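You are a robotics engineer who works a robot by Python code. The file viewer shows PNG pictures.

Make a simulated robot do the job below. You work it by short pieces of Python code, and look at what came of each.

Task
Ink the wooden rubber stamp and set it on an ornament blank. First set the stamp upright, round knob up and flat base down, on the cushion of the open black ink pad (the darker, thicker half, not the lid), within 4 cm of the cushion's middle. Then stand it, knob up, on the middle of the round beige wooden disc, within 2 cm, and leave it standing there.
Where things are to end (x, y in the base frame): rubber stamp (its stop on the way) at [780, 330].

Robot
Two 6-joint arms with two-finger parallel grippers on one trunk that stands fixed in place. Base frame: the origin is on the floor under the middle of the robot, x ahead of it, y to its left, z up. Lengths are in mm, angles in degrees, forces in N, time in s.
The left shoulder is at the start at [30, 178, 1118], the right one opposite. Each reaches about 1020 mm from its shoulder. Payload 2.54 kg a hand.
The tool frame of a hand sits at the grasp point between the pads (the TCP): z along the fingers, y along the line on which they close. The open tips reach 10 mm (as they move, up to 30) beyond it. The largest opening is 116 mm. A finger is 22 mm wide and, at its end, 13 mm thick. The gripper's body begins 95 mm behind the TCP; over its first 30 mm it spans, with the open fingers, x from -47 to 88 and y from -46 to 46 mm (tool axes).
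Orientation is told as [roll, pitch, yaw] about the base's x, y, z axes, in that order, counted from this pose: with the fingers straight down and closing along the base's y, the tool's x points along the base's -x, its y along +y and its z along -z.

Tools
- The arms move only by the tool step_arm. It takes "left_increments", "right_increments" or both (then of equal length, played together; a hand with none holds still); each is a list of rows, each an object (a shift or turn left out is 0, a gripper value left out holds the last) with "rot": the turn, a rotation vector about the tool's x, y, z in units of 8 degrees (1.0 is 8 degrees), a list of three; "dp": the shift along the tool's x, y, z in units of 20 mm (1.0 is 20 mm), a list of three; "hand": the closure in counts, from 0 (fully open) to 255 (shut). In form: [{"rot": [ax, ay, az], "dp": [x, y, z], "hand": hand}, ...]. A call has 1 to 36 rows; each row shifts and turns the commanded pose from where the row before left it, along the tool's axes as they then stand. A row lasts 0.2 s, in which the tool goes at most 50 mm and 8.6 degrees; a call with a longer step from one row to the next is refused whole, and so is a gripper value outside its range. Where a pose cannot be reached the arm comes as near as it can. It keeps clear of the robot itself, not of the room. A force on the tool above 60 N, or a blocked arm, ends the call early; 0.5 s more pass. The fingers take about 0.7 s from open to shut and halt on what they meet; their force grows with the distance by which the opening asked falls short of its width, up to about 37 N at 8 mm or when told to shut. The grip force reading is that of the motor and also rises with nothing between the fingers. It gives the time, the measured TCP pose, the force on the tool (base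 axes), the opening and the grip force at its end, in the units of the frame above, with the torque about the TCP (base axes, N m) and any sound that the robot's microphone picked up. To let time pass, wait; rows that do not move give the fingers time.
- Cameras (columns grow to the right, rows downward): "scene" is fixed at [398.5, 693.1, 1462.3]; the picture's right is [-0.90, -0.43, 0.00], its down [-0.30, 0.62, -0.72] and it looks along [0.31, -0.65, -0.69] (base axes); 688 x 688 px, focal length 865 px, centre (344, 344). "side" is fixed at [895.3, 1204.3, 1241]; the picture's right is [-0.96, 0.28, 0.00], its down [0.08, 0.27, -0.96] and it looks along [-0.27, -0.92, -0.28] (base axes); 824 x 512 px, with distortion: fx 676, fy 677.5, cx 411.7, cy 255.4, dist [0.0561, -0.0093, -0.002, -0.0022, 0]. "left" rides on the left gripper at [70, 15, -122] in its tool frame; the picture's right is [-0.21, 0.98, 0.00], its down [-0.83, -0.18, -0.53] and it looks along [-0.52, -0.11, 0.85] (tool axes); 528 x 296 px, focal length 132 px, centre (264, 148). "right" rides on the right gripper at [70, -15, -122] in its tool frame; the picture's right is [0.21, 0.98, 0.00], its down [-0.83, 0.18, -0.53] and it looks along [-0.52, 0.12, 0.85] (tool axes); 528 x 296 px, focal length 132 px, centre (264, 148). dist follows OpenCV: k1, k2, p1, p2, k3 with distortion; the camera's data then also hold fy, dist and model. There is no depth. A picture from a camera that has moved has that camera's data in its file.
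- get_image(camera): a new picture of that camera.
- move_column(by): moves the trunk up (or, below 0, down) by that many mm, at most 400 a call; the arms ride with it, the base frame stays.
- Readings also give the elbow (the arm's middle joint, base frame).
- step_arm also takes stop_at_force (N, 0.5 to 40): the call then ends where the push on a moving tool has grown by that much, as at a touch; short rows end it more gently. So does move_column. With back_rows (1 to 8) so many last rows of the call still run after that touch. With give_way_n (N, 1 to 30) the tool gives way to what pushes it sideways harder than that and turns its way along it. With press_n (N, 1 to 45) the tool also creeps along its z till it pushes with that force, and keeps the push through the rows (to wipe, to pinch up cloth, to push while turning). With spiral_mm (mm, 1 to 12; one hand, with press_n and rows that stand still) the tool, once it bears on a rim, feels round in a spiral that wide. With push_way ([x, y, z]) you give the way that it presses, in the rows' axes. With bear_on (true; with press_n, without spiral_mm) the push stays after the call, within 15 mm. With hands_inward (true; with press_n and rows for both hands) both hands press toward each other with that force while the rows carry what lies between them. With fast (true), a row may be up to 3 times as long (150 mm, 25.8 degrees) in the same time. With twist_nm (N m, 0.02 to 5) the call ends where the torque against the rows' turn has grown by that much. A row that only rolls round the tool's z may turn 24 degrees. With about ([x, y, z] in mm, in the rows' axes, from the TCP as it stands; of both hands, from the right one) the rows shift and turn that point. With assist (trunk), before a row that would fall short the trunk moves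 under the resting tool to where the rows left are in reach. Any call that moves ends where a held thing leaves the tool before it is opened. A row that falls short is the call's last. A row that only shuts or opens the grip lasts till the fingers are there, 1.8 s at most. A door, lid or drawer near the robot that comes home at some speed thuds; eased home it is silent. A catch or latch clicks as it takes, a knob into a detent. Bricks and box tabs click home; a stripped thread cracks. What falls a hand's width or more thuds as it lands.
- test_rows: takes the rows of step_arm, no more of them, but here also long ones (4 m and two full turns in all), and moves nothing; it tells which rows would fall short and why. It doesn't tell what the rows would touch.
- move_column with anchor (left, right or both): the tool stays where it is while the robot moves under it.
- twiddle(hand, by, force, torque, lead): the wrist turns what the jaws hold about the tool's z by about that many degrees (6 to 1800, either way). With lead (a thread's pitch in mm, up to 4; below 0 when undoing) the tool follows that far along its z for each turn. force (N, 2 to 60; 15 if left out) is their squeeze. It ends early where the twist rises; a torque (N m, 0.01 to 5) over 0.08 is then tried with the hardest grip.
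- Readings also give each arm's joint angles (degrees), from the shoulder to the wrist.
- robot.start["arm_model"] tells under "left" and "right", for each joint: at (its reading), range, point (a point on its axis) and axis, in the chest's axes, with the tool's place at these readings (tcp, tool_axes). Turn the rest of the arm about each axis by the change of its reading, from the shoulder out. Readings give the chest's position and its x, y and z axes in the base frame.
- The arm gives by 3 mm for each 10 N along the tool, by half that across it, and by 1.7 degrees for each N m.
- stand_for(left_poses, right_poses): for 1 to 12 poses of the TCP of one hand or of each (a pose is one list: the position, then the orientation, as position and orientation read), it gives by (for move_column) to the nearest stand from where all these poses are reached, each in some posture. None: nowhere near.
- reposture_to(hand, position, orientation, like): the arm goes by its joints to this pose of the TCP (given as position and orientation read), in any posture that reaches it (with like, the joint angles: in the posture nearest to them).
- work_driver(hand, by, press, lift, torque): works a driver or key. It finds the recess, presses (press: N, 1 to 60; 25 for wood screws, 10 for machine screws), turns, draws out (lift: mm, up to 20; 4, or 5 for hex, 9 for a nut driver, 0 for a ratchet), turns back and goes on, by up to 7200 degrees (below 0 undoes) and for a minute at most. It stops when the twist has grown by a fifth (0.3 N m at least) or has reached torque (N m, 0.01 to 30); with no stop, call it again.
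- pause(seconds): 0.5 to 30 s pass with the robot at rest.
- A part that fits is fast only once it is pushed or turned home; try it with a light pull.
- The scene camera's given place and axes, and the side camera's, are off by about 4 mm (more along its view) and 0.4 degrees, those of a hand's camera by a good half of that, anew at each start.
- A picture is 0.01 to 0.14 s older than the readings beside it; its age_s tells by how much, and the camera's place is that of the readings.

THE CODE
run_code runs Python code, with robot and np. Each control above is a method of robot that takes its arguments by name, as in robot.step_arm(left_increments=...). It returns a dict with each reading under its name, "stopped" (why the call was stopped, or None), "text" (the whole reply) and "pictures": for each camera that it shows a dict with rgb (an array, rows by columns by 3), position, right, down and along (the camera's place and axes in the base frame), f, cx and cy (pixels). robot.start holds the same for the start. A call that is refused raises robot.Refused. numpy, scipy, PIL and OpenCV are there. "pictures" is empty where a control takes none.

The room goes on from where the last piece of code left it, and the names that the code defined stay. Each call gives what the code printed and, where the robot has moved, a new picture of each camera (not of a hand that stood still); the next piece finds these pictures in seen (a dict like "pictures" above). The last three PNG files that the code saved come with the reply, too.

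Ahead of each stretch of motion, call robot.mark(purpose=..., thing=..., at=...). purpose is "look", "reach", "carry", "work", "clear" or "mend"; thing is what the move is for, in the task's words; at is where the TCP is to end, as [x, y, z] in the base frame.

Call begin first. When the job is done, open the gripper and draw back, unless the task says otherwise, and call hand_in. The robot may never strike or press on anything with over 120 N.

Request:
begin()

```text
The code runs in /workdir/runs/start0.
clock: 0.0
left_position: [482.6, 389.7, 1054.2]
left_orientation: [-0.1, 0.1, 0.1]
left_wrist_force: [0.4, -0.4, -0.9]
left_wrist_torque: [-0.02, 0.0, 0.03]
left_width: 116.0
left_grip_force: 0.0
left_joint angles: [25.1, 17.5, 0.0, 117.8, 0.0, 89.9, -25.1]
left_elbow: [125.1, 223.4, 1456.6]
right_position: [571.9, -14.4, 1048.6]
right_orientation: [-0.1, -0.1, 0.1]
right_wrist_force: [-0.9, -0.4, 0.4]
right_wrist_torque: [0.02, -0.02, 0.0]
right_width: 116.0
right_grip_force: 0.0
right_joint angles: [-16.8, 28.0, 0.0, 114.4, 0.0, 89.9, 16.8]
right_elbow: [190.1, -129.3, 1430.7]
trunk travel left (down, up): [-166.0, 374.0]
chest position: [3.1, 1.9, 1115.5]
chest axes: [[1.0, 0.0, -0.0028], [0.0, 1.0, -0.001], [0.0028, 0.001, 1.0]]
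at 0 s; pictures: scene, right, left, side
```

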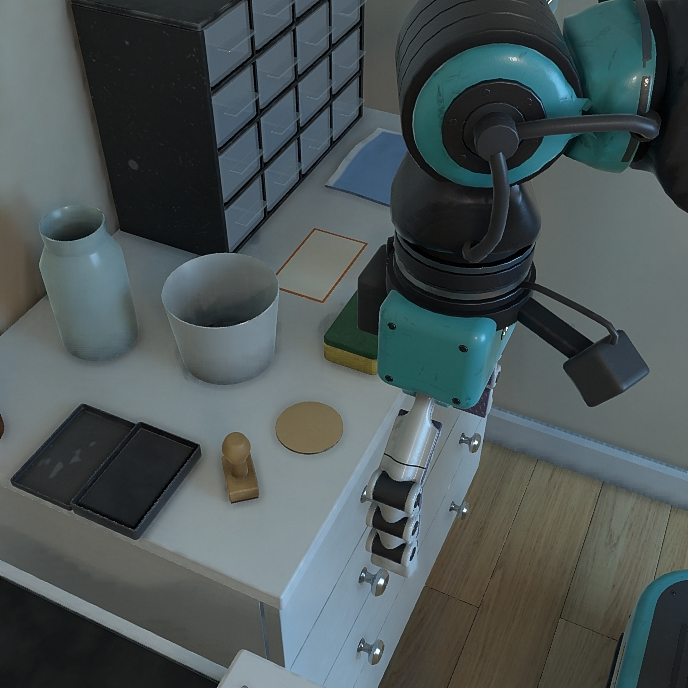

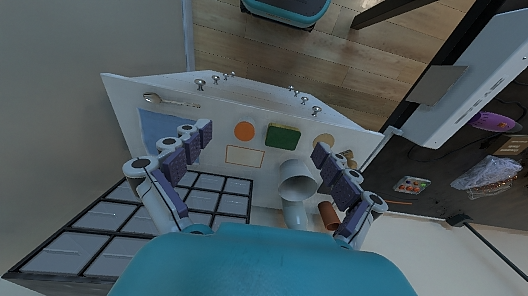

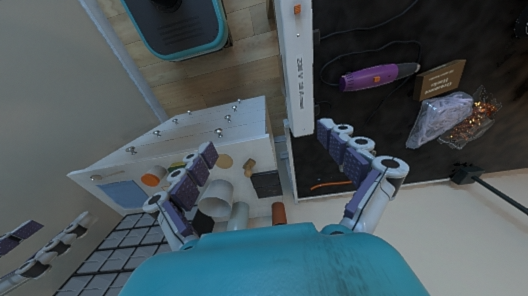

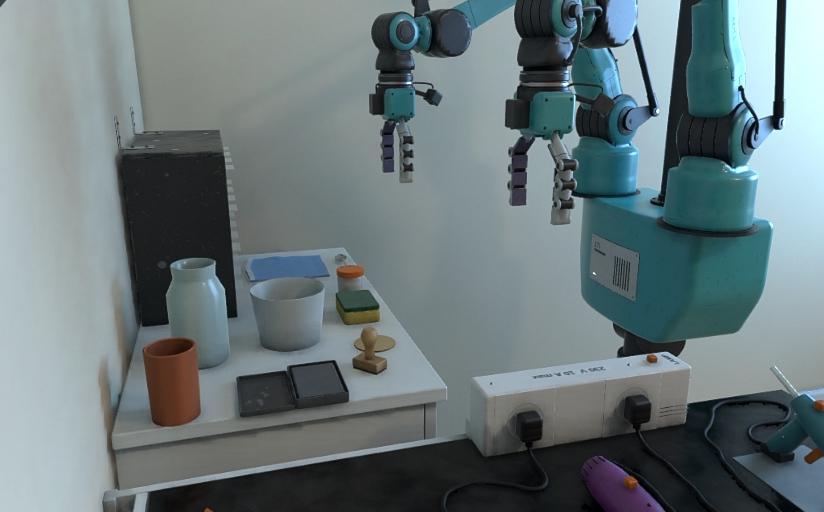

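```python
from PIL import Image
import cv2
S=robot.start
print(S.keys())
P=S['pictures']
for k,v in P.items():
    print(k,{a:b for a,b in v.items() if a!='rgb'})
def crop(p,box,s,name):
    im=Image.fromarray(p['rgb']).crop(box); im=im.resize((im.width*s,im.height*s),Image.BICUBIC); im.save(name)
crop(P['scene'],(0,380,360,560),4,'a.png')
crop(P['side'],(220,300,420,430),6,'b.png')
print(S['arm_model'])
```

```text
dict_keys(['stopped', 'text', 'clock', 'left_position', 'left_orientation', 'left_wrist_force', 'left_wrist_torque', 'left_width', 'left_grip_force', 'left_joint angles', 'left_elbow', 'right_position', 'right_orientation', 'right_wrist_force', 'right_wrist_torque', 'right_width', 'right_grip_force', 'right_joint angles', 'right_elbow', 'trunk travel left (down, up)', 'chest position', 'chest axes', 'pictures', 'arm_model'])
scene {'position': array([ 398.5,  693.1, 1462.3]), 'right': array([-0.903 , -0.4297,  0.    ]), 'down': array([-0.2973,  0.6248, -0.7219]), 'along': array([ 0.3102, -0.6519, -0.6919]), 'f': 864.6, 'cx': 344.0, 'cy': 344.0, 'age_s': 0.065}
right {'position': array([ 503.3,  -29.2, 1169.1]), 'right': array([-0.2147,  0.9767, -0.0011]), 'down': array([0.8263, 0.1823, 0.5329]), 'along': array([ 0.5207,  0.1135, -0.8461]), 'f': 132.3, 'cx': 264.0, 'cy': 148.0, 'age_s': 0.026}
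left {'position': array([ 412.3,  403.5, 1176.8]), 'right': array([2.142e-01, 9.767e-01, 6.000e-04]), 'down': array([ 0.8264, -0.1815,  0.533 ]), 'along': array([ 0.5207, -0.1137, -0.8461]), 'f': 132.3, 'cx': 264.0, 'cy': 148.0, 'age_s': 0.022}
side {'position': array([ 895.3, 1204.3, 1241. ]), 'right': array([-0.9595,  0.2818,  0.    ]), 'down': array([ 0.078 ,  0.2656, -0.9609]), 'along': array([-0.2708, -0.922 , -0.2768]), 'f': 676.0, 'cx': 411.7, 'cy': 255.4, 'fy': 677.5, 'dist': array([ 0.0561, -0.0093, -0.002 , -0.0022,  0.    ]), 'model': 'radial', 'age_s': 0.098}
{'left': {'at': [25.09, 17.5, 0.0, 117.83, 0.02, 89.87, -25.08], 'range': [[-129.0, 129.0], [-52.0, 84.0], [0.0, 0.0], [28.0, 167.0], [-164.0, 164.0], [-115.0, 115.0], [-172.0, 172.0]], 'point': [[27.3, 177.1, -162.2], [26.8, 177.0, 1.6], [55.4, 190.4, 102.8], [122.1, 221.7, 339.1], [384.0, 344.3, 187.6], [474.5, 386.7, 187.9], [474.9, 386.8, 122.9]], 'axis': [[-0.0028, -0.001, 1.0], [0.0, 0.0, 0.0], [0.0, 0.0, 0.0], [0.0, 0.0, 0.0], [-0.9057, -0.424, -0.003], [-0.424, 0.9056, -0.0006], [-0.005, -0.0017, 1.0]], 'slides': [False, False, False, False, False, False, False], 'tcp': [475.7, 387.1, -57.1], 'tool_axes': [[-1.0, -0.0002, -0.005], [-0.0002, 1.0, 0.0017], [0.005, 0.0017, -1.0]]}, 'right': {'at': [-16.79, 27.96, 0.0, 114.42, -0.03, 89.89, 16.79], 'range': [[-129.0, 129.0], [-52.0, 84.0], [0.0, 0.0], [28.0, 167.0], [-164.0, 164.0], [-115.0, 115.0], [-172.0, 172.0]], 'point': [[27.3, -179.1, -162.5], [26.8, -179.3, 1.2], [74.2, -165.0, 95.1], [184.6, -131.7, 314.1], [469.5, -45.7, 180.0], [565.3, -16.9, 180.3], [565.6, -16.8, 115.3]], 'axis': [[0.0028, 0.001, -1.0], [0.0, 0.0, 0.0], [0.0, 0.0, 0.0], [0.0, 0.0, 0.0], [0.9574, 0.2888, 0.003], [-0.2888, 0.9574, -0.0004], [0.0048, 0.0011, -1.0]], 'slides':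 [False, False, False, False, False, False, False], 'tcp': [566.5, -16.6, -64.7], 'tool_axes': [[-1.0, 0.0, -0.0048], [0.0, 1.0, 0.0011], [0.0048, 0.0011, -1.0]]}}
at 0 s; pictures: a.png, b.png
```

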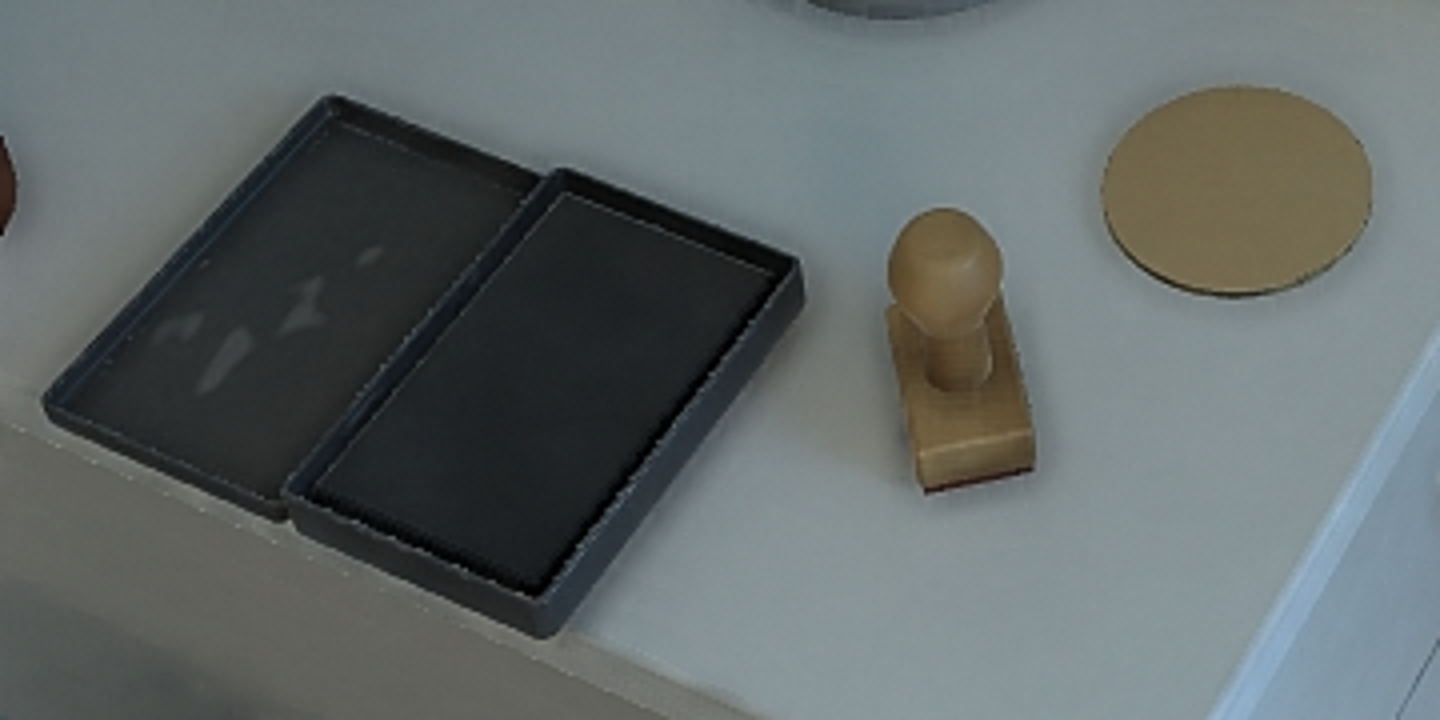

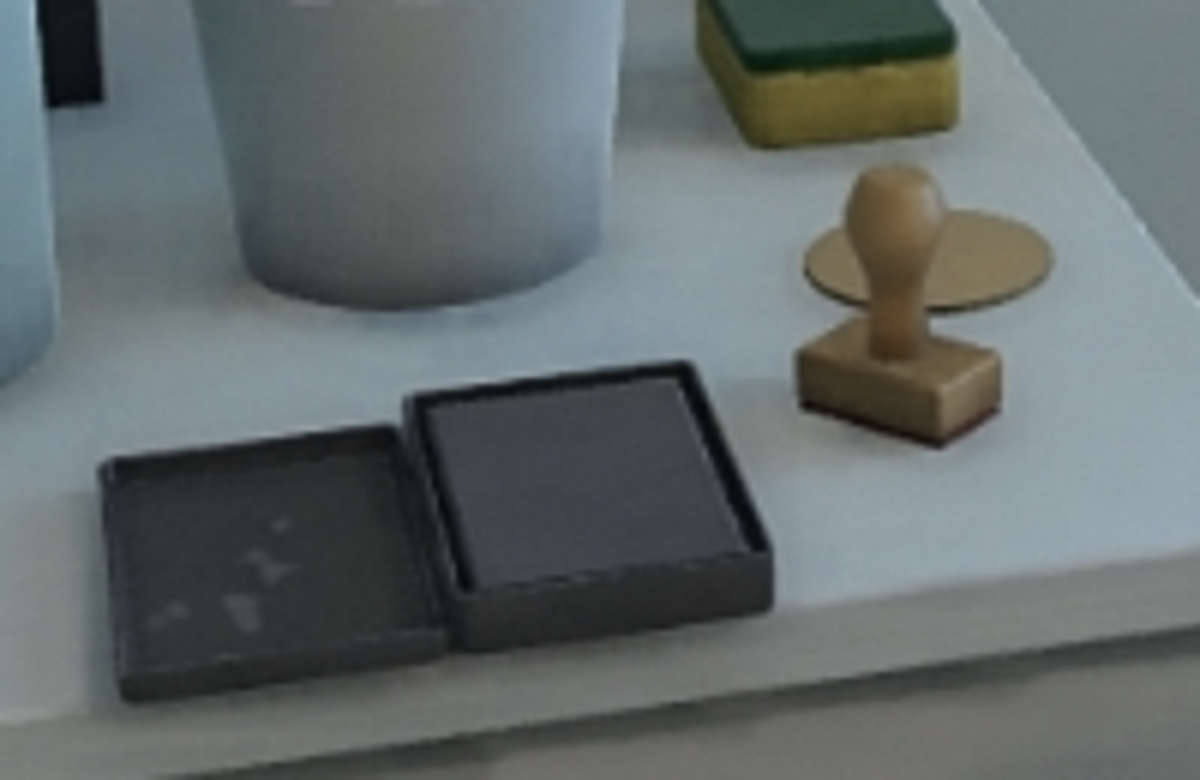

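```python
def ray(p,u,v):
    if 'dist' in p:
        K=np.array([[p['f'],0,p['cx']],[0,p['fy'],p['cy']],[0,0,1]])
        x,y=cv2.undistortPoints(np.array([[[u,v]]],float),K,np.array(p['dist'])).ravel()
    else: x=(u-p['cx'])/p['f']; y=(v-p['cy'])/p['f']
    d=p['along']+x*p['right']+y*p['down']
    return np.array(p['position'],float), d/np.linalg.norm(d)
def tri(*rs):
    A=np.zeros((3,3));b=np.zeros(3)
    for o,d in rs:
        M=np.eye(3)-np.outer(d,d);A+=M;b+=M@o
    X=np.linalg.solve(A,b)
    return X.round(1),[round(float(np.linalg.norm(np.cross(X-o,d))),1) for o,d in rs]
def onz(r,z):
    o,d=r; return (o+d*(z-o[2])/d[2]).round(1)
def proj(p,X):
    q=np.array(X,float)-p['position']; c=np.array([q@p['right'],q@p['down'],q@p['along']])
    if 'dist' in p:
        K=np.array([[p['f'],0,p['cx']],[0,p['fy'],p['cy']],[0,0,1]])
        return cv2.projectPoints(c[None],np.zeros(3),np.zeros(3),K,np.array(p['dist']))[0].ravel()
    return np.array([p['cx']+p['f']*c[0]/c[2],p['cy']+p['f']*c[1]/c[2]])
A=lambda u,v: ray(P['scene'],u/4,380+v/4)
B=lambda u,v: ray(P['side'],220+u/6,300+v/6)
pts={'disc':((1237,189),(929,258)),
'knob':((945,265),(895,212)),
'pad far x-':((797,258),(692,362)),
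'pad far x+':((557,168),(407,396)),
'pad near x-':((541,603),(769,553)),
'pad near x+':((284,490),(457,598)),
'pad near x- bot':((543,638),(772,607)),
'lid far x+':((330,95),(100,463)),
'lid near x+':((44,403),(122,680)),
'stamp bot A':((925,494),(940,446)),
'stamp bot B':((1035,470),(1000,408)),
'stamp top A':((918,449),(940,390)),
'stamp top B':((1033,427),(1000,353)),
'stamp top C':((886,311),(797,352)),
'cush far x+':((567,194),(425,407)),
'cush far x-':((776,276),(678,378)),
}
for k,(a,b) in pts.items(): print(k,tri(A(*a),B(*b)))
crop(P['scene'],(200,415,280,515),10,'a.png')
crop(P['side'],(340,315,410,385),14,'b.png')
crop(P['left'],(200,130,300,210),10,'c.png')
```

```text
disc (array([668.6, 199.5, 800.2]), [6.8, 6.8])
knob (array([696.7, 286.4, 851.8]), [6.3, 6.3])
pad far x- (array([747.5, 275.4, 814.2]), [7.5, 7.5])
pad far x+ (array([817. , 275.7, 814.1]), [6.7, 6.7])
pad near x- (array([747.8, 381. , 813. ]), [6.0, 6.0])
pad near x+ (array([817.7, 381.2, 813.1]), [6.3, 6.3])
pad near x- bot (array([748.2, 382.8, 800.9]), [6.4, 6.4])
lid far x+ (array([889.4, 274.2, 805.7]), [6.2, 6.2])
lid near x+ (array([889.4, 381.4, 805. ]), [6.3, 6.3])
stamp bot A (array([692.2, 312. , 799.5]), [6.3, 6.3])
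stamp bot B (array([672.7, 295. , 799.3]), [6.3, 6.3])
stamp top A (array([692.4, 311.4, 814.9]), [7.1, 7.1])
stamp top B (array([672.5, 293.9, 814.1]), [6.7, 6.7])
stamp top C (array([720.9, 279.2, 814.1]), [6.4, 6.4])
cush far x+ (array([812.5, 279.2, 811.5]), [5.8, 5.8])
cush far x- (array([751.2, 280. , 811.7]), [6.6, 6.6])
at 0 s; pictures: a.png, b.png, c.png
```

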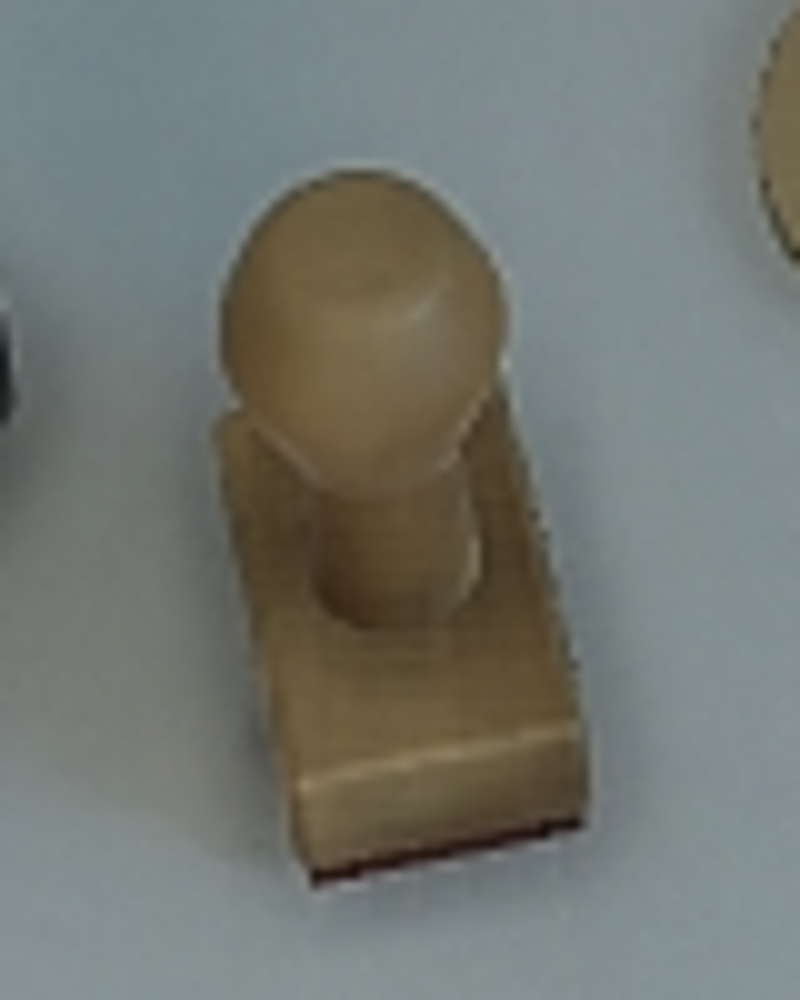

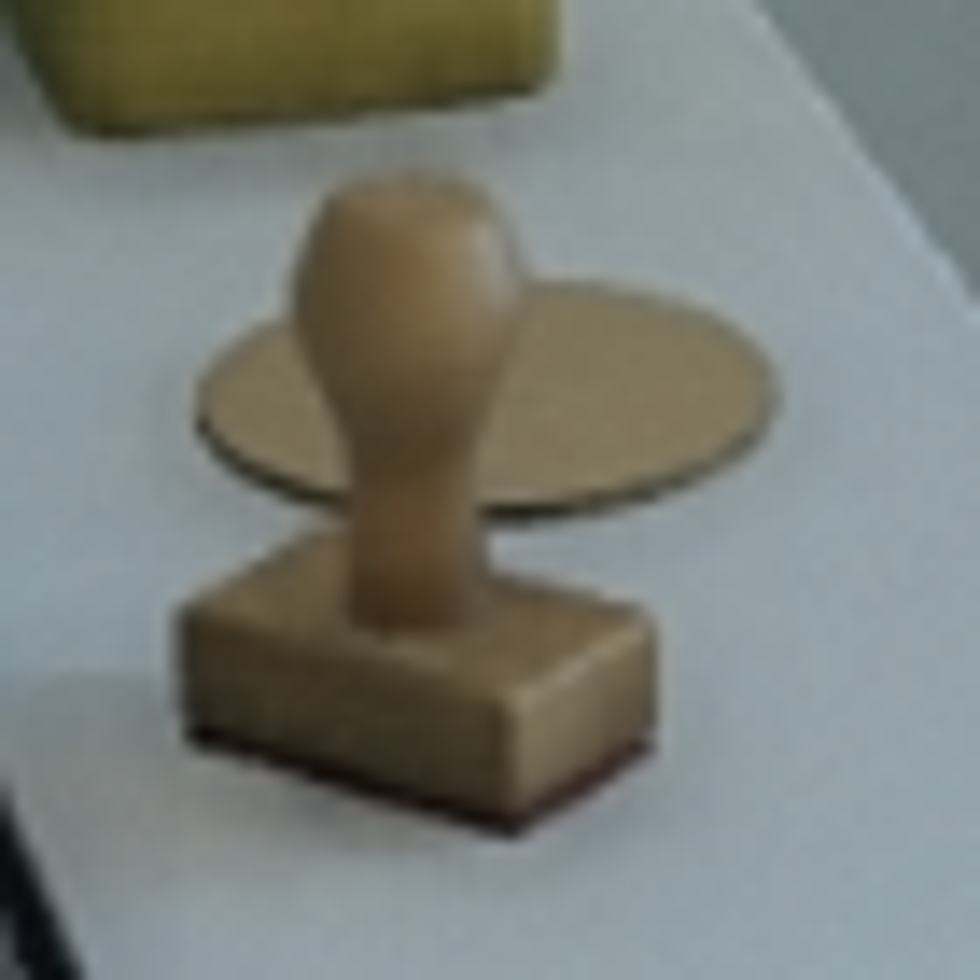

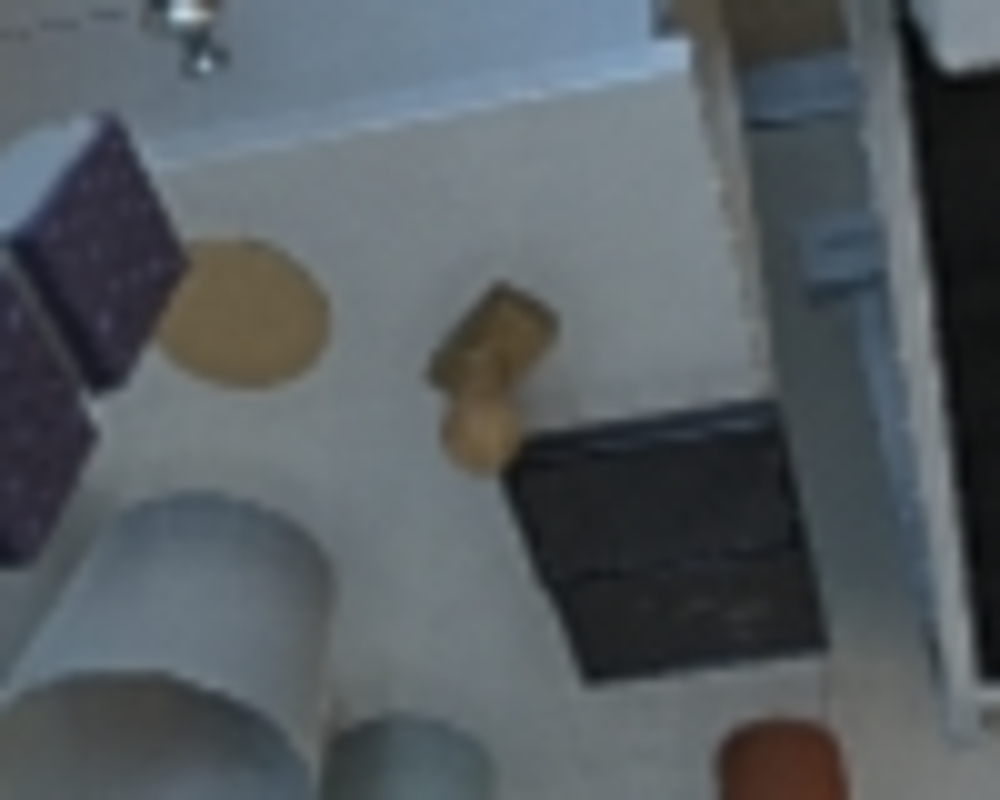

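```python
sc,sd=P['scene'],P['side']
for k,a,b in [('pot rim centre',(220.5,290),(287.5,289)),('vase mouth',(72,223),(193,264))]:
    print(k,tri(ray(sc,*a),ray(sd,*b)))
X,_=tri(ray(sc,220.5,290),ray(sd,287.5,289))
print('pot rim',onz(ray(sc,162,292),X[2]),onz(ray(sc,279,288),X[2]))
print('knob top',tri(ray(sc,236.2,440),ray(sd,340+405/14,315+190/14)))
print('knob',tri(ray(sc,236.4,415+32.5),ray(sd,340+410/14,315+295/14)), onz(ray(P['left'],248.2,173.2),851))
print('pad corner',onz(ray(P['left'],277.7,170),800),onz(ray(P['left'],258.5,198.7),806))
print('disc',onz(ray(P['left'],223.8,161.3),802))
crop(sd,(480,80,630,240),6,'a.png')
crop(sc,(330,370,490,600),4,'b.png')
crop(P['left'],(0,0,528,296),3,'c.png')
print(robot.stand_for(left_poses=[[697,286,930,0,0,41],[697,286,862,0,0,41],[782,328,875,0,0,0],[782,328,920,0,0,0],[669,199,865,0,0,0],[640,220,1000,0,0,0]]))
```

```text
pot rim centre (array([798.4, 139.6, 886.8]), [6.5, 6.5])
vase mouth (array([937.7, 178.8, 952.8]), [6.5, 6.5])
pot rim [858.3 161.5 886.8] [753.  104.3 886.8]
knob top (array([696.2, 286.3, 861.9]), [5.5, 5.5])
knob (array([696.5, 286.7, 850.7]), [6.2, 6.2]) [697.8 287.6 851. ]
pad corner [750.7 382.2 800. ] [890.9 274.2 806. ]
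disc [667.  200.8 802. ]
{'stopped': None, 'text': 'by: None', 'by': None, 'pictures': {}}
at 0 s; pictures: scene, side, a.png, b.png, c.png
```

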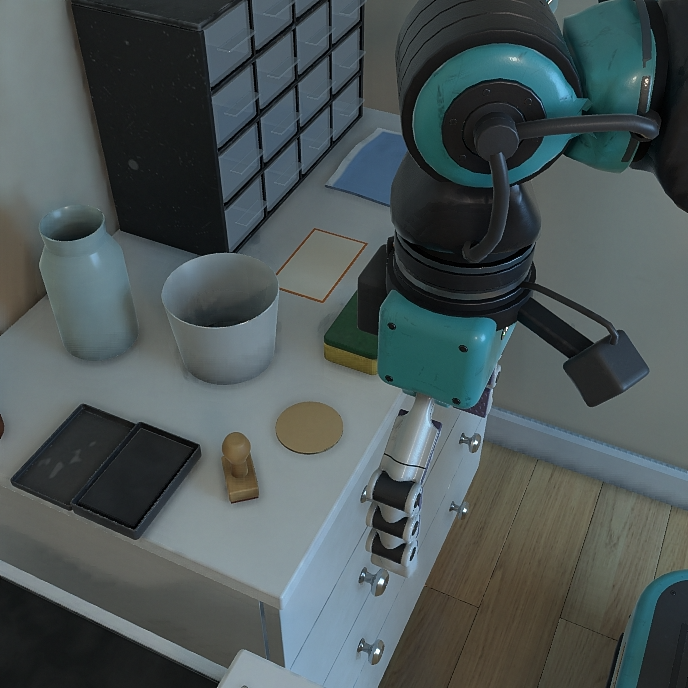

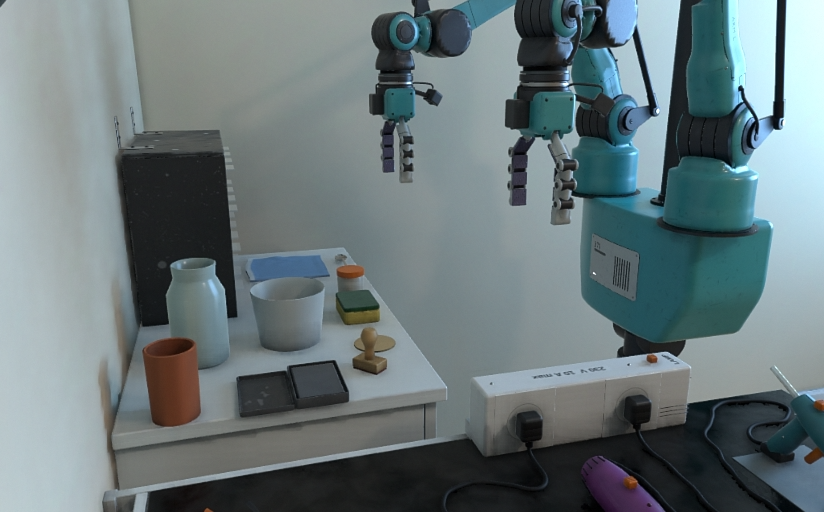

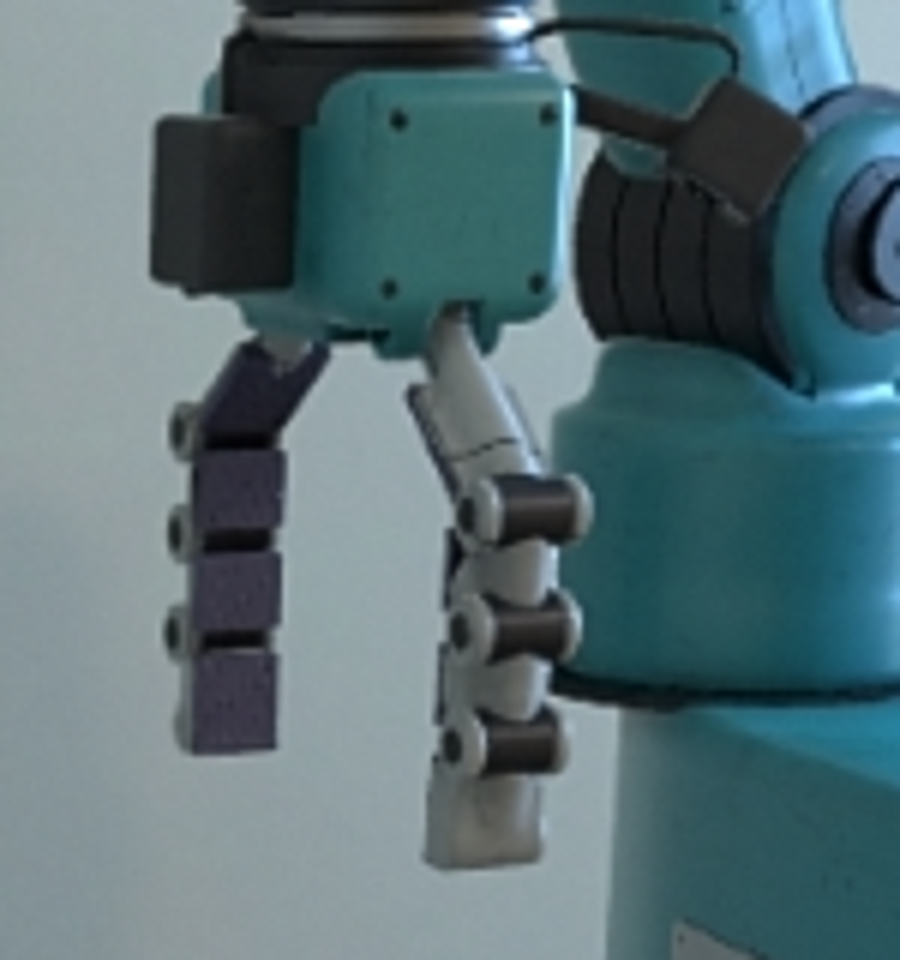

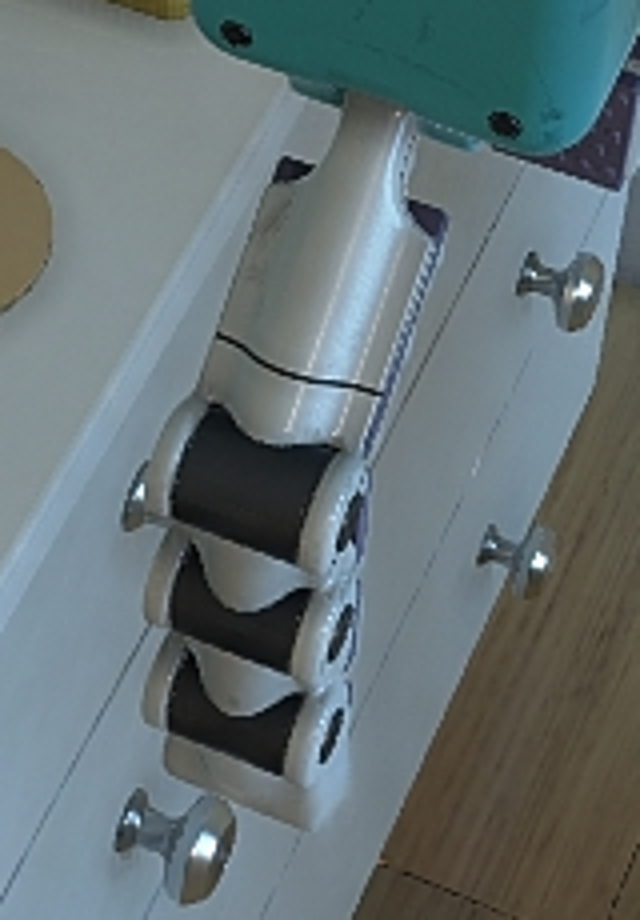

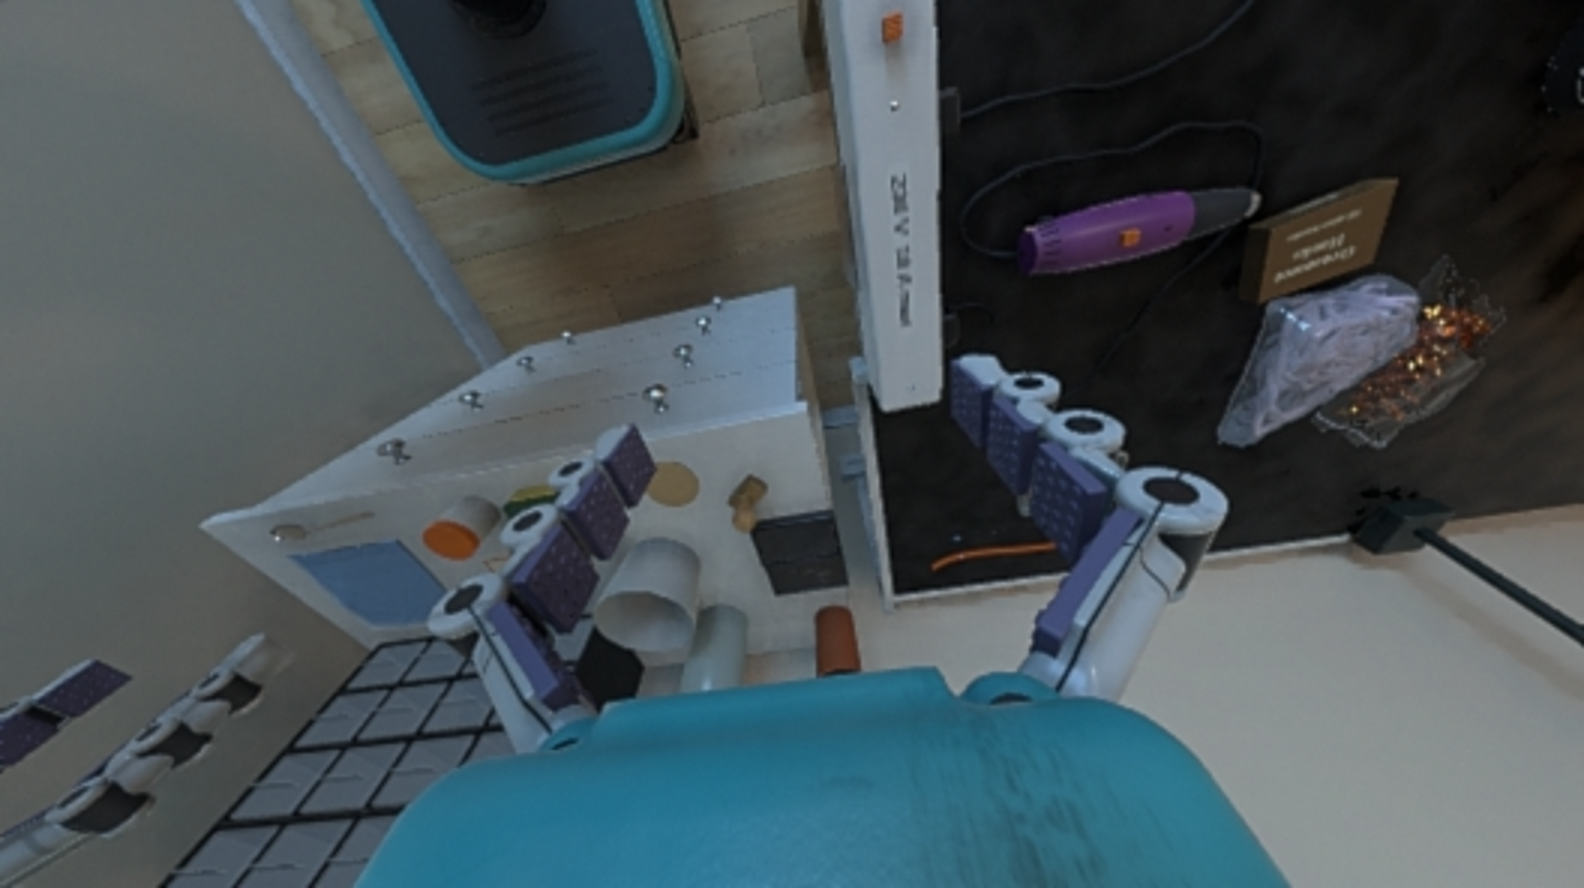

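```python
from scipy.spatial.transform import Rotation as Ro, Slerp
R0=np.diag([-1.,1,-1])
def Rof(o): return Ro.from_euler('xyz',o,degrees=True).as_matrix()@R0
def oOf(R): return Ro.from_matrix(R@R0).as_euler('xyz',degrees=True)
def rows_from(p,R,poses,hands=None):
    rows=[];p=np.array(p,float)
    for i,(q,Q) in enumerate(poses):
        r={'dp':(R.T@(np.array(q)-p)/20).tolist(),'rot':(Ro.from_matrix(R.T@Q).as_rotvec(degrees=True)/8).tolist()}
        if hands is not None and hands[i] is not None: r['hand']=int(round(hands[i]))
        rows.append(r);p=np.array(q,float);R=Q
    return rows
p0=np.array(S['left_position']);Rs=Rof(S['left_orientation'])
for name,pos in [('stamp',[697,286,862]),('pad',[782,328,875]),('padup',[782,328,910]),('disc',[669,199,865])]:
    for pitch in [0,-10,-20,-30,-40]:
        o=[0,pitch,10]
        t=robot.test_rows(left_increments=rows_from(p0,Rs,[(pos,Rof(o))]))
        print(name,pitch,Rof(o)[:,2].round(2),robot.stand_for(left_poses=[pos+o])['by'],t['text'].replace('\n',' | '))
```

```text
stamp 0 [ 0.  0. -1.] 0.0 every row is in reach
stamp -10 [ 0.17  0.03 -0.98] 0.0 every row is in reach
stamp -20 [ 0.34  0.06 -0.94] 0.0 every row is in reach
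stamp -30 [ 0.49  0.09 -0.87] 0.0 every row is in reach
stamp -40 [ 0.63  0.11 -0.77] 0.0 every row is in reach
pad 0 [ 0.  0. -1.] None every row is in reach
pad -10 [ 0.17  0.03 -0.98] 0.0 every row is in reach
pad -20 [ 0.34  0.06 -0.94] 0.0 every row is in reach
pad -30 [ 0.49  0.09 -0.87] 0.0 every row is in reach
pad -40 [ 0.63  0.11 -0.77] 0.0 every row is in reach
padup 0 [ 0.  0. -1.] None every row is in reach
padup -10 [ 0.17  0.03 -0.98] 0.0 every row is in reach
padup -20 [ 0.34  0.06 -0.94] 0.0 every row is in reach
padup -30 [ 0.49  0.09 -0.87] 0.0 every row is in reach
padup -40 [ 0.63  0.11 -0.77] 0.0 every row is in reach
disc 0 [ 0.  0. -1.] 0.0 every row is in reach
disc -10 [ 0.17  0.03 -0.98] 0.0 every row is in reach
disc -20 [ 0.34  0.06 -0.94] 0.0 every row is in reach
disc -30 [ 0.49  0.09 -0.87] 0.0 every row is in reach
disc -40 [ 0.63  0.11 -0.77] 0.0 every row is in reach
at 0 s; pictures: scene, side
```

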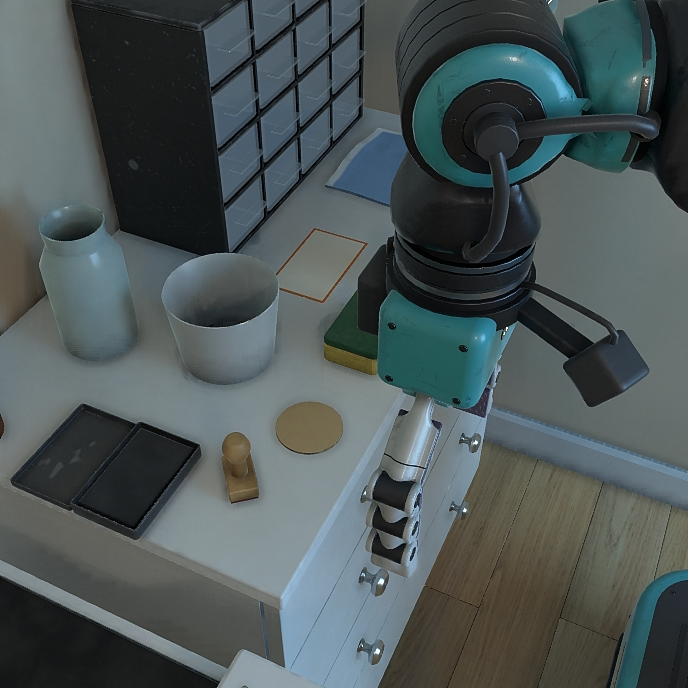

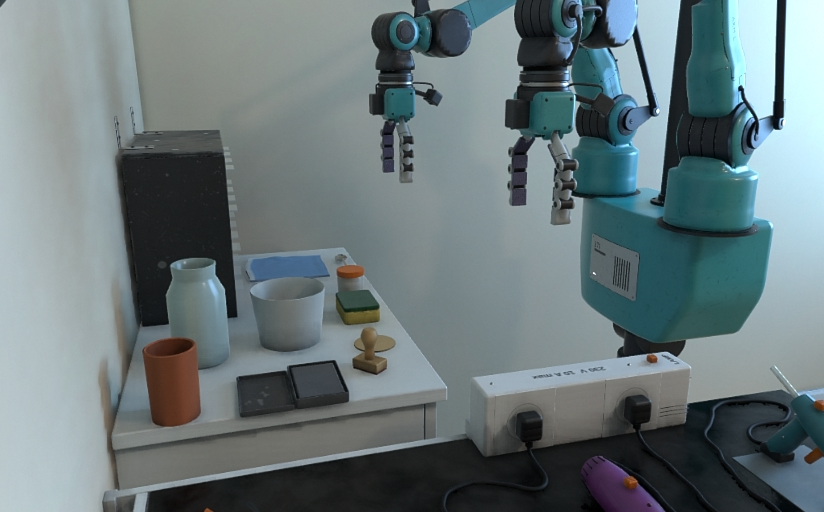

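```python
def bez(C,t):
    C=[np.array(c,float) for c in C]
    while len(C)>1: C=[(1-t)*a+t*b for a,b in zip(C[:-1],C[1:])]
    return C[0]
ss=lambda t: t*t*(3-2*t)
def path(C,Ra,Rb,n,r0=0,r1=1):
    sl=Slerp([0,1],Ro.from_matrix([Ra,Rb]))
    return [(bez(C,ss(i/n)),sl(ss(np.clip((i/n-r0)/(r1-r0),0,1))).as_matrix()) for i in range(1,n+1)]
K=np.array([697,287,851.])
Rg=Rof([0,-12,41.5]);Rp=Rof([0,-12,0])
print(robot.stand_for(left_poses=[[694,284,868,0,-12,41.5],[778,328,880,0,-12,0],[778,328,920,0,-12,0],[665,199,871,0,-12,0]])['by'])
hov=K-70*Rg[:,2]
po=path([p0,hov-90*Rg[:,2],hov],Rs,Rg,12)
rows=rows_from(p0,Rs,po,[130*min(1,(i+1)/9) for i in range(12)])
t=robot.test_rows(left_increments=rows);print(t['text'])
if 'every row' in t['text']:
    robot.mark(purpose='reach',thing='rubber stamp',at=hov.round().tolist())
    r=robot.step_arm(left_increments=rows);print(r['text']);print(hov)
```

```text
0.0
every row is in reach
clock: 3.8
left_position: [684.1, 276.9, 922.5]
left_orientation: [0.3, -12.2, 41.5]
left_wrist_force: [0.3, 0.0, 0.0]
left_wrist_torque: [-0.01, -0.02, -0.02]
left_width: 57.1
left_grip_force: 0.1
left_joint angles: [5.8, 46.2, 0.0, 127.2, -7.3, 80.0, 36.2]
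left_elbow: [281.6, 204.2, 1361.0]
right_position: [571.8, -14.5, 1048.8]
right_orientation: [-0.1, 0.0, 0.1]
right_wrist_force: [0.6, -0.6, -0.1]
right_wrist_torque: [-0.02, 0.02, 0.03]
right_width: 116.0
right_grip_force: 0.0
right_joint angles: [-16.9, 27.9, 0.0, 114.4, -0.1, 89.9, 16.9]
right_elbow: [185.9, -129.7, 1428.9]
left joints allow a turn about the tool's z of: [200.0, -130.0]
trunk travel left (down, up): [-166.0, 374.0]
chest position: [3.0, 0.6, 1117.1]
chest axes: [[1.0, 0.0, -0.0034], [0.0, 1.0, -0.0007], [0.0034, 0.0007, 1.0]]
[686.09983448 277.35634818 919.47033205]
at 4 s; pictures: scene, left, side
```

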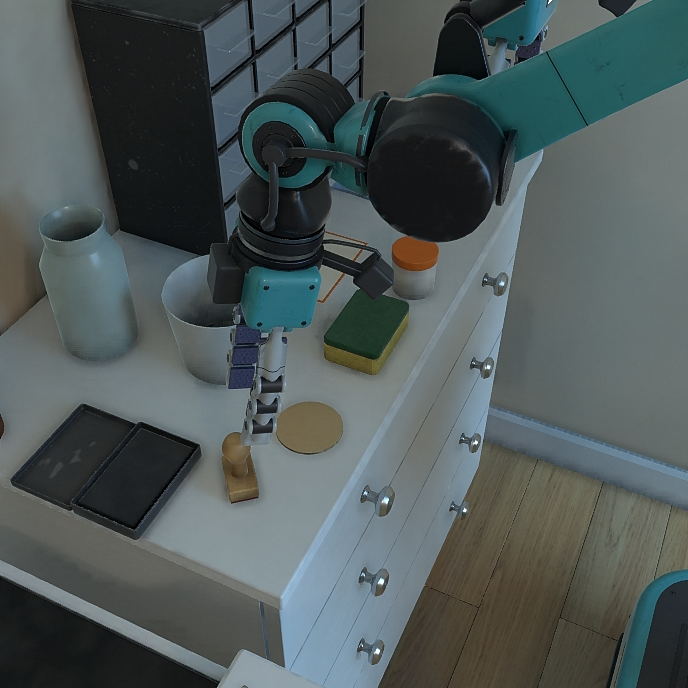

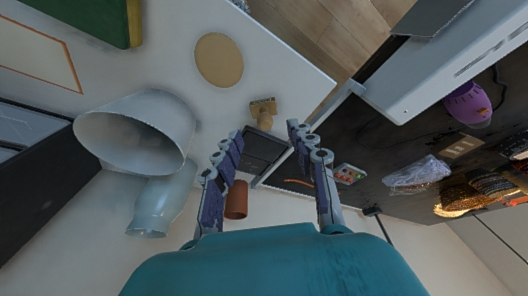

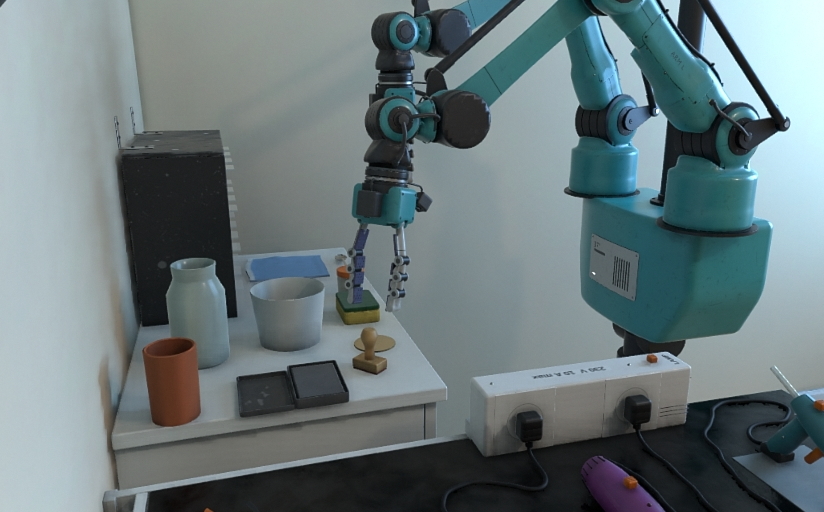

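```python
from PIL import ImageDraw
P1=dict(seen)
def pose(r): return np.array(r['left_position']),Rof(r['left_orientation'])
p1,R1=pose(r)
def crop2(p,box,s,name,pts=(),g=1.0):
    a=(255*(p['rgb']/255.)**g).astype(np.uint8)
    im=Image.fromarray(a).crop(box); im=im.resize((im.width*s,im.height*s),Image.BICUBIC)
    d=ImageDraw.Draw(im)
    for X,c in pts:
        u,v=(proj(p,X)-box[:2])*s
        d.ellipse([u-3,v-3,u+3,v+3],fill=c)
    im.save(name)
pts=[(p1+R1@[x,y,z],c) for x in(-11,11) for y in(-28.5,28.5) for z,c in((0,'yellow'),(25,'red'))]+[(K,'lime')]
crop2(P1['scene'],(200,330,320,510),6,'a.png',pts,.8)
crop2(P1['side'],(330,250,420,385),8,'b.png',pts,.8)
crop2(P1['left'],(210,85,330,175),10,'c.png',pts,.8)
```

```text
at 4 s; pictures: a.png, b.png, c.png
```

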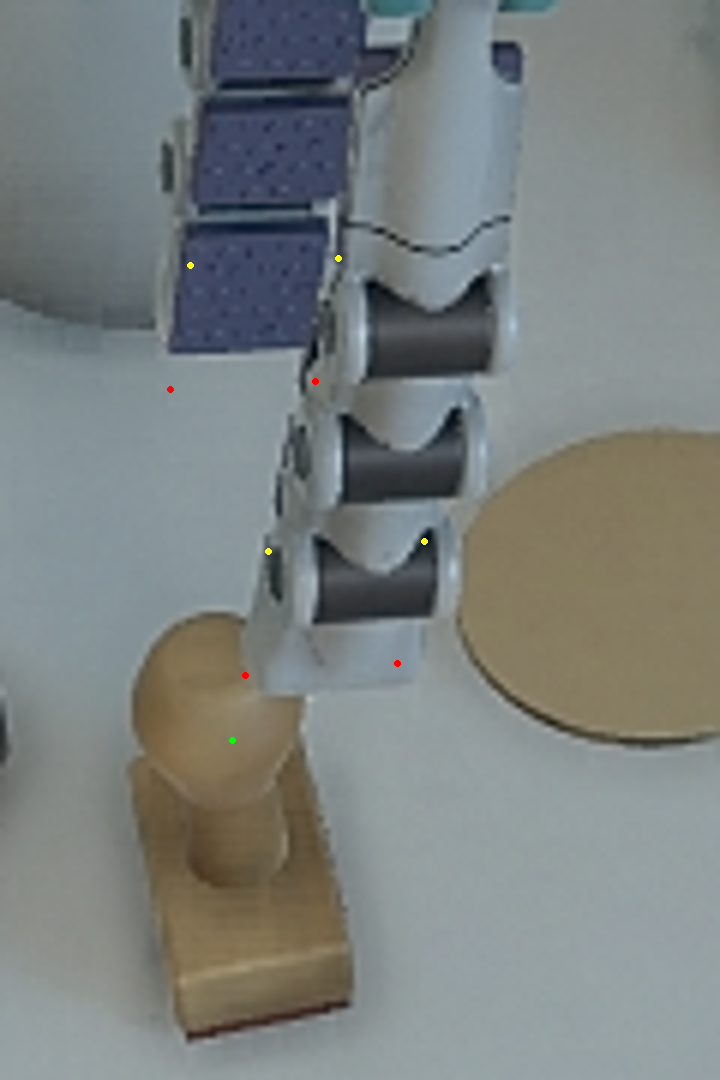

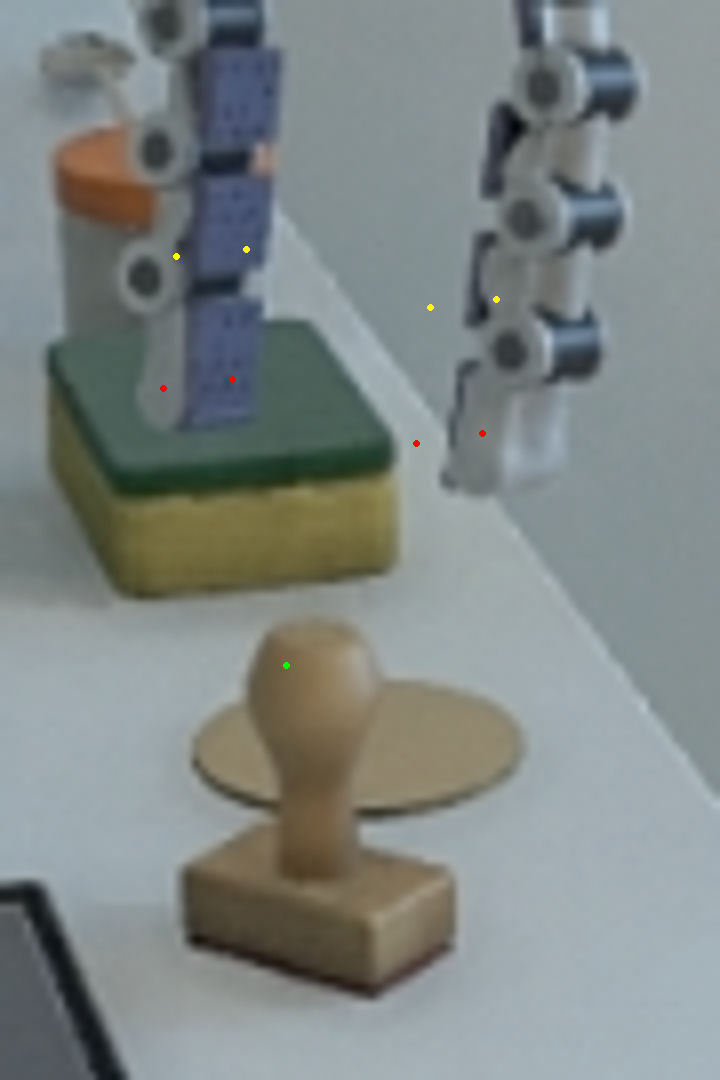

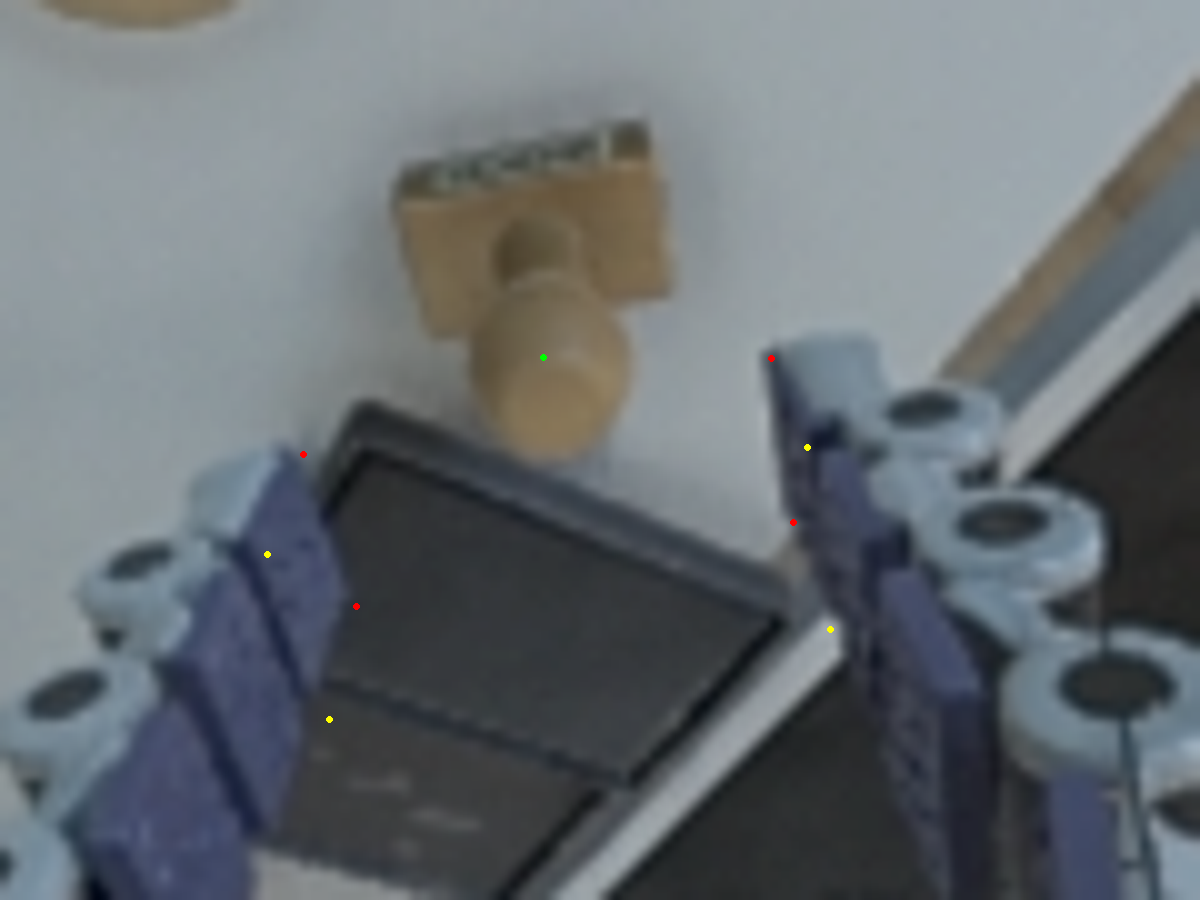

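```python
A=lambda u,v: ray(P1['scene'],200+u/6,330+v/6)
B=lambda u,v: ray(P1['side'],330+u/8,250+v/8)
C=lambda u,v: ray(P1['left'],210+u/10,85+v/10)
T=lambda X:(R1.T@(X-p1)).round(1)
for k,a,b in [('tip -x',(169,353),(185,427)),('tip +x',(314,346),(252,418)),('top -x',(187,228),(196,302)),('top +x',(330,222),(263,294)),('knob',(218,705),(315,690))]:
    X,e=tri(A(*a),B(*b));print(k,X,e,T(X))
# hand camera: offsets of the pad corners, and the knob
for k,c in [('L+x',(284,447)),('L-x',(346,592)),('R+x',(761,350)),('R-x',(785,516))]:
    o,d=C(*c);o=R1.T@(o-p1);d=R1.T@d;print(k,onz((o,d),26))
for off in [(0,0),(11,8)]:
    X=onz(C(551+off[0],365+off[1]),851);print(X,T(X))
    print('base',np.mean([onz(C(u+off[0],v+off[1]),814.5) for u,v in [(392,205),(650,155),(675,293),(428,342)]],0))
    print('cush',[onz(C(u+off[0],v+off[1]),812) for u,v in [(372,452),(775,622),(625,780)]])
    print('disc',onz(ray(P1['left'],219+off[0]/10,60+off[1]/10),802))
```

```text
tip -x [714.8 262.3 895.9] [6.4, 6.4] [ -7.4 -31.4  28.6]
tip +x [698.9 247.7 890.8] [6.2, 6.2] [ 14.8 -31.8  29.1]
top -x [711.6 258.  919.2] [6.8, 6.8] [ -7.2 -32.4   4.8]
top +x [695.9 244.3 914.8] [6.8, 6.8] [ 14.1 -32.3   4.7]
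knob [696.5 286.8 850.5] [6.4, 6.4] [-0.3 -1.2 73.7]
L+x [ 12.1 -30.8  26. ]
L-x [ -9.2 -29.5  26. ]
R+x [11.9 27.5 26. ]
R-x [-10.4  27.6  26. ]
[697.7 288.7 851. ] [-2.5 -0.6 73.7]
base [698.325 288.175 814.5  ]
cush [array([752.6, 281.2, 812. ]), array([754.4, 382. , 812. ]), array([817.5, 380.8, 812. ])]
disc [665.5 197.9 802. ]
[698.2 290.9 851. ] [-4.3  0.8 74.1]
base [698.75 290.65 814.5 ]
cush [array([753.4, 284. , 812. ]), array([755.3, 385.8, 812. ]), array([819. , 385.1, 812. ])]
disc [665.7 199.6 802. ]
at 4 s; pictures: none, as the robot has not moved
```

```python
g=p1+R1@[-4,1.2,56]
rows=rows_from(p1,R1,path([p1,g-25*R1[:,2],g],R1,R1,6))
robot.mark(purpose='reach',thing='rubber stamp',at=g.round().tolist())
r=robot.step_arm(left_increments=rows);print(g)
def show(r): print({k:v for k,v in r.items() if k.startswith('left') or k in('stopped','clock') or 'sound' in k})
show(r)
p2,R2=pose(r)
def pics():
    return {c:robot.get_image(camera=c)['pictures'][c] for c in('scene','side','left')}
P2=pics()
crop2(P2['scene'],(190,370,300,520),6,'a.png',(),.8)
crop2(P2['side'],(330,280,420,385),8,'b.png',(),.8)
crop2(P2['left'],(210,85,330,175),8,'c.png',(),.8)
```

```text
[694.90090959 288.44954361 868.61690066]
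{'stopped': None, 'clock': 5.4, 'left_position': [694.4, 287.2, 869.5], 'left_orientation': [0.3, -12.2, 41.5], 'left_wrist_force': [1.7, -0.3, 0.3], 'left_wrist_torque': [0.01, -0.01, -0.02], 'left_width': 57.1, 'left_grip_force': 0.0, 'left_joint angles': [6.7, 53.2, 0.0, 131.7, -7.1, 79.9, 35.3], 'left_elbow': [311.0, 211.0, 1329.2], "left joints allow a turn about the tool's z of": [200.0, -130.0]}
at 5 s; pictures: scene, left, side, a.png, b.png, c.png
```

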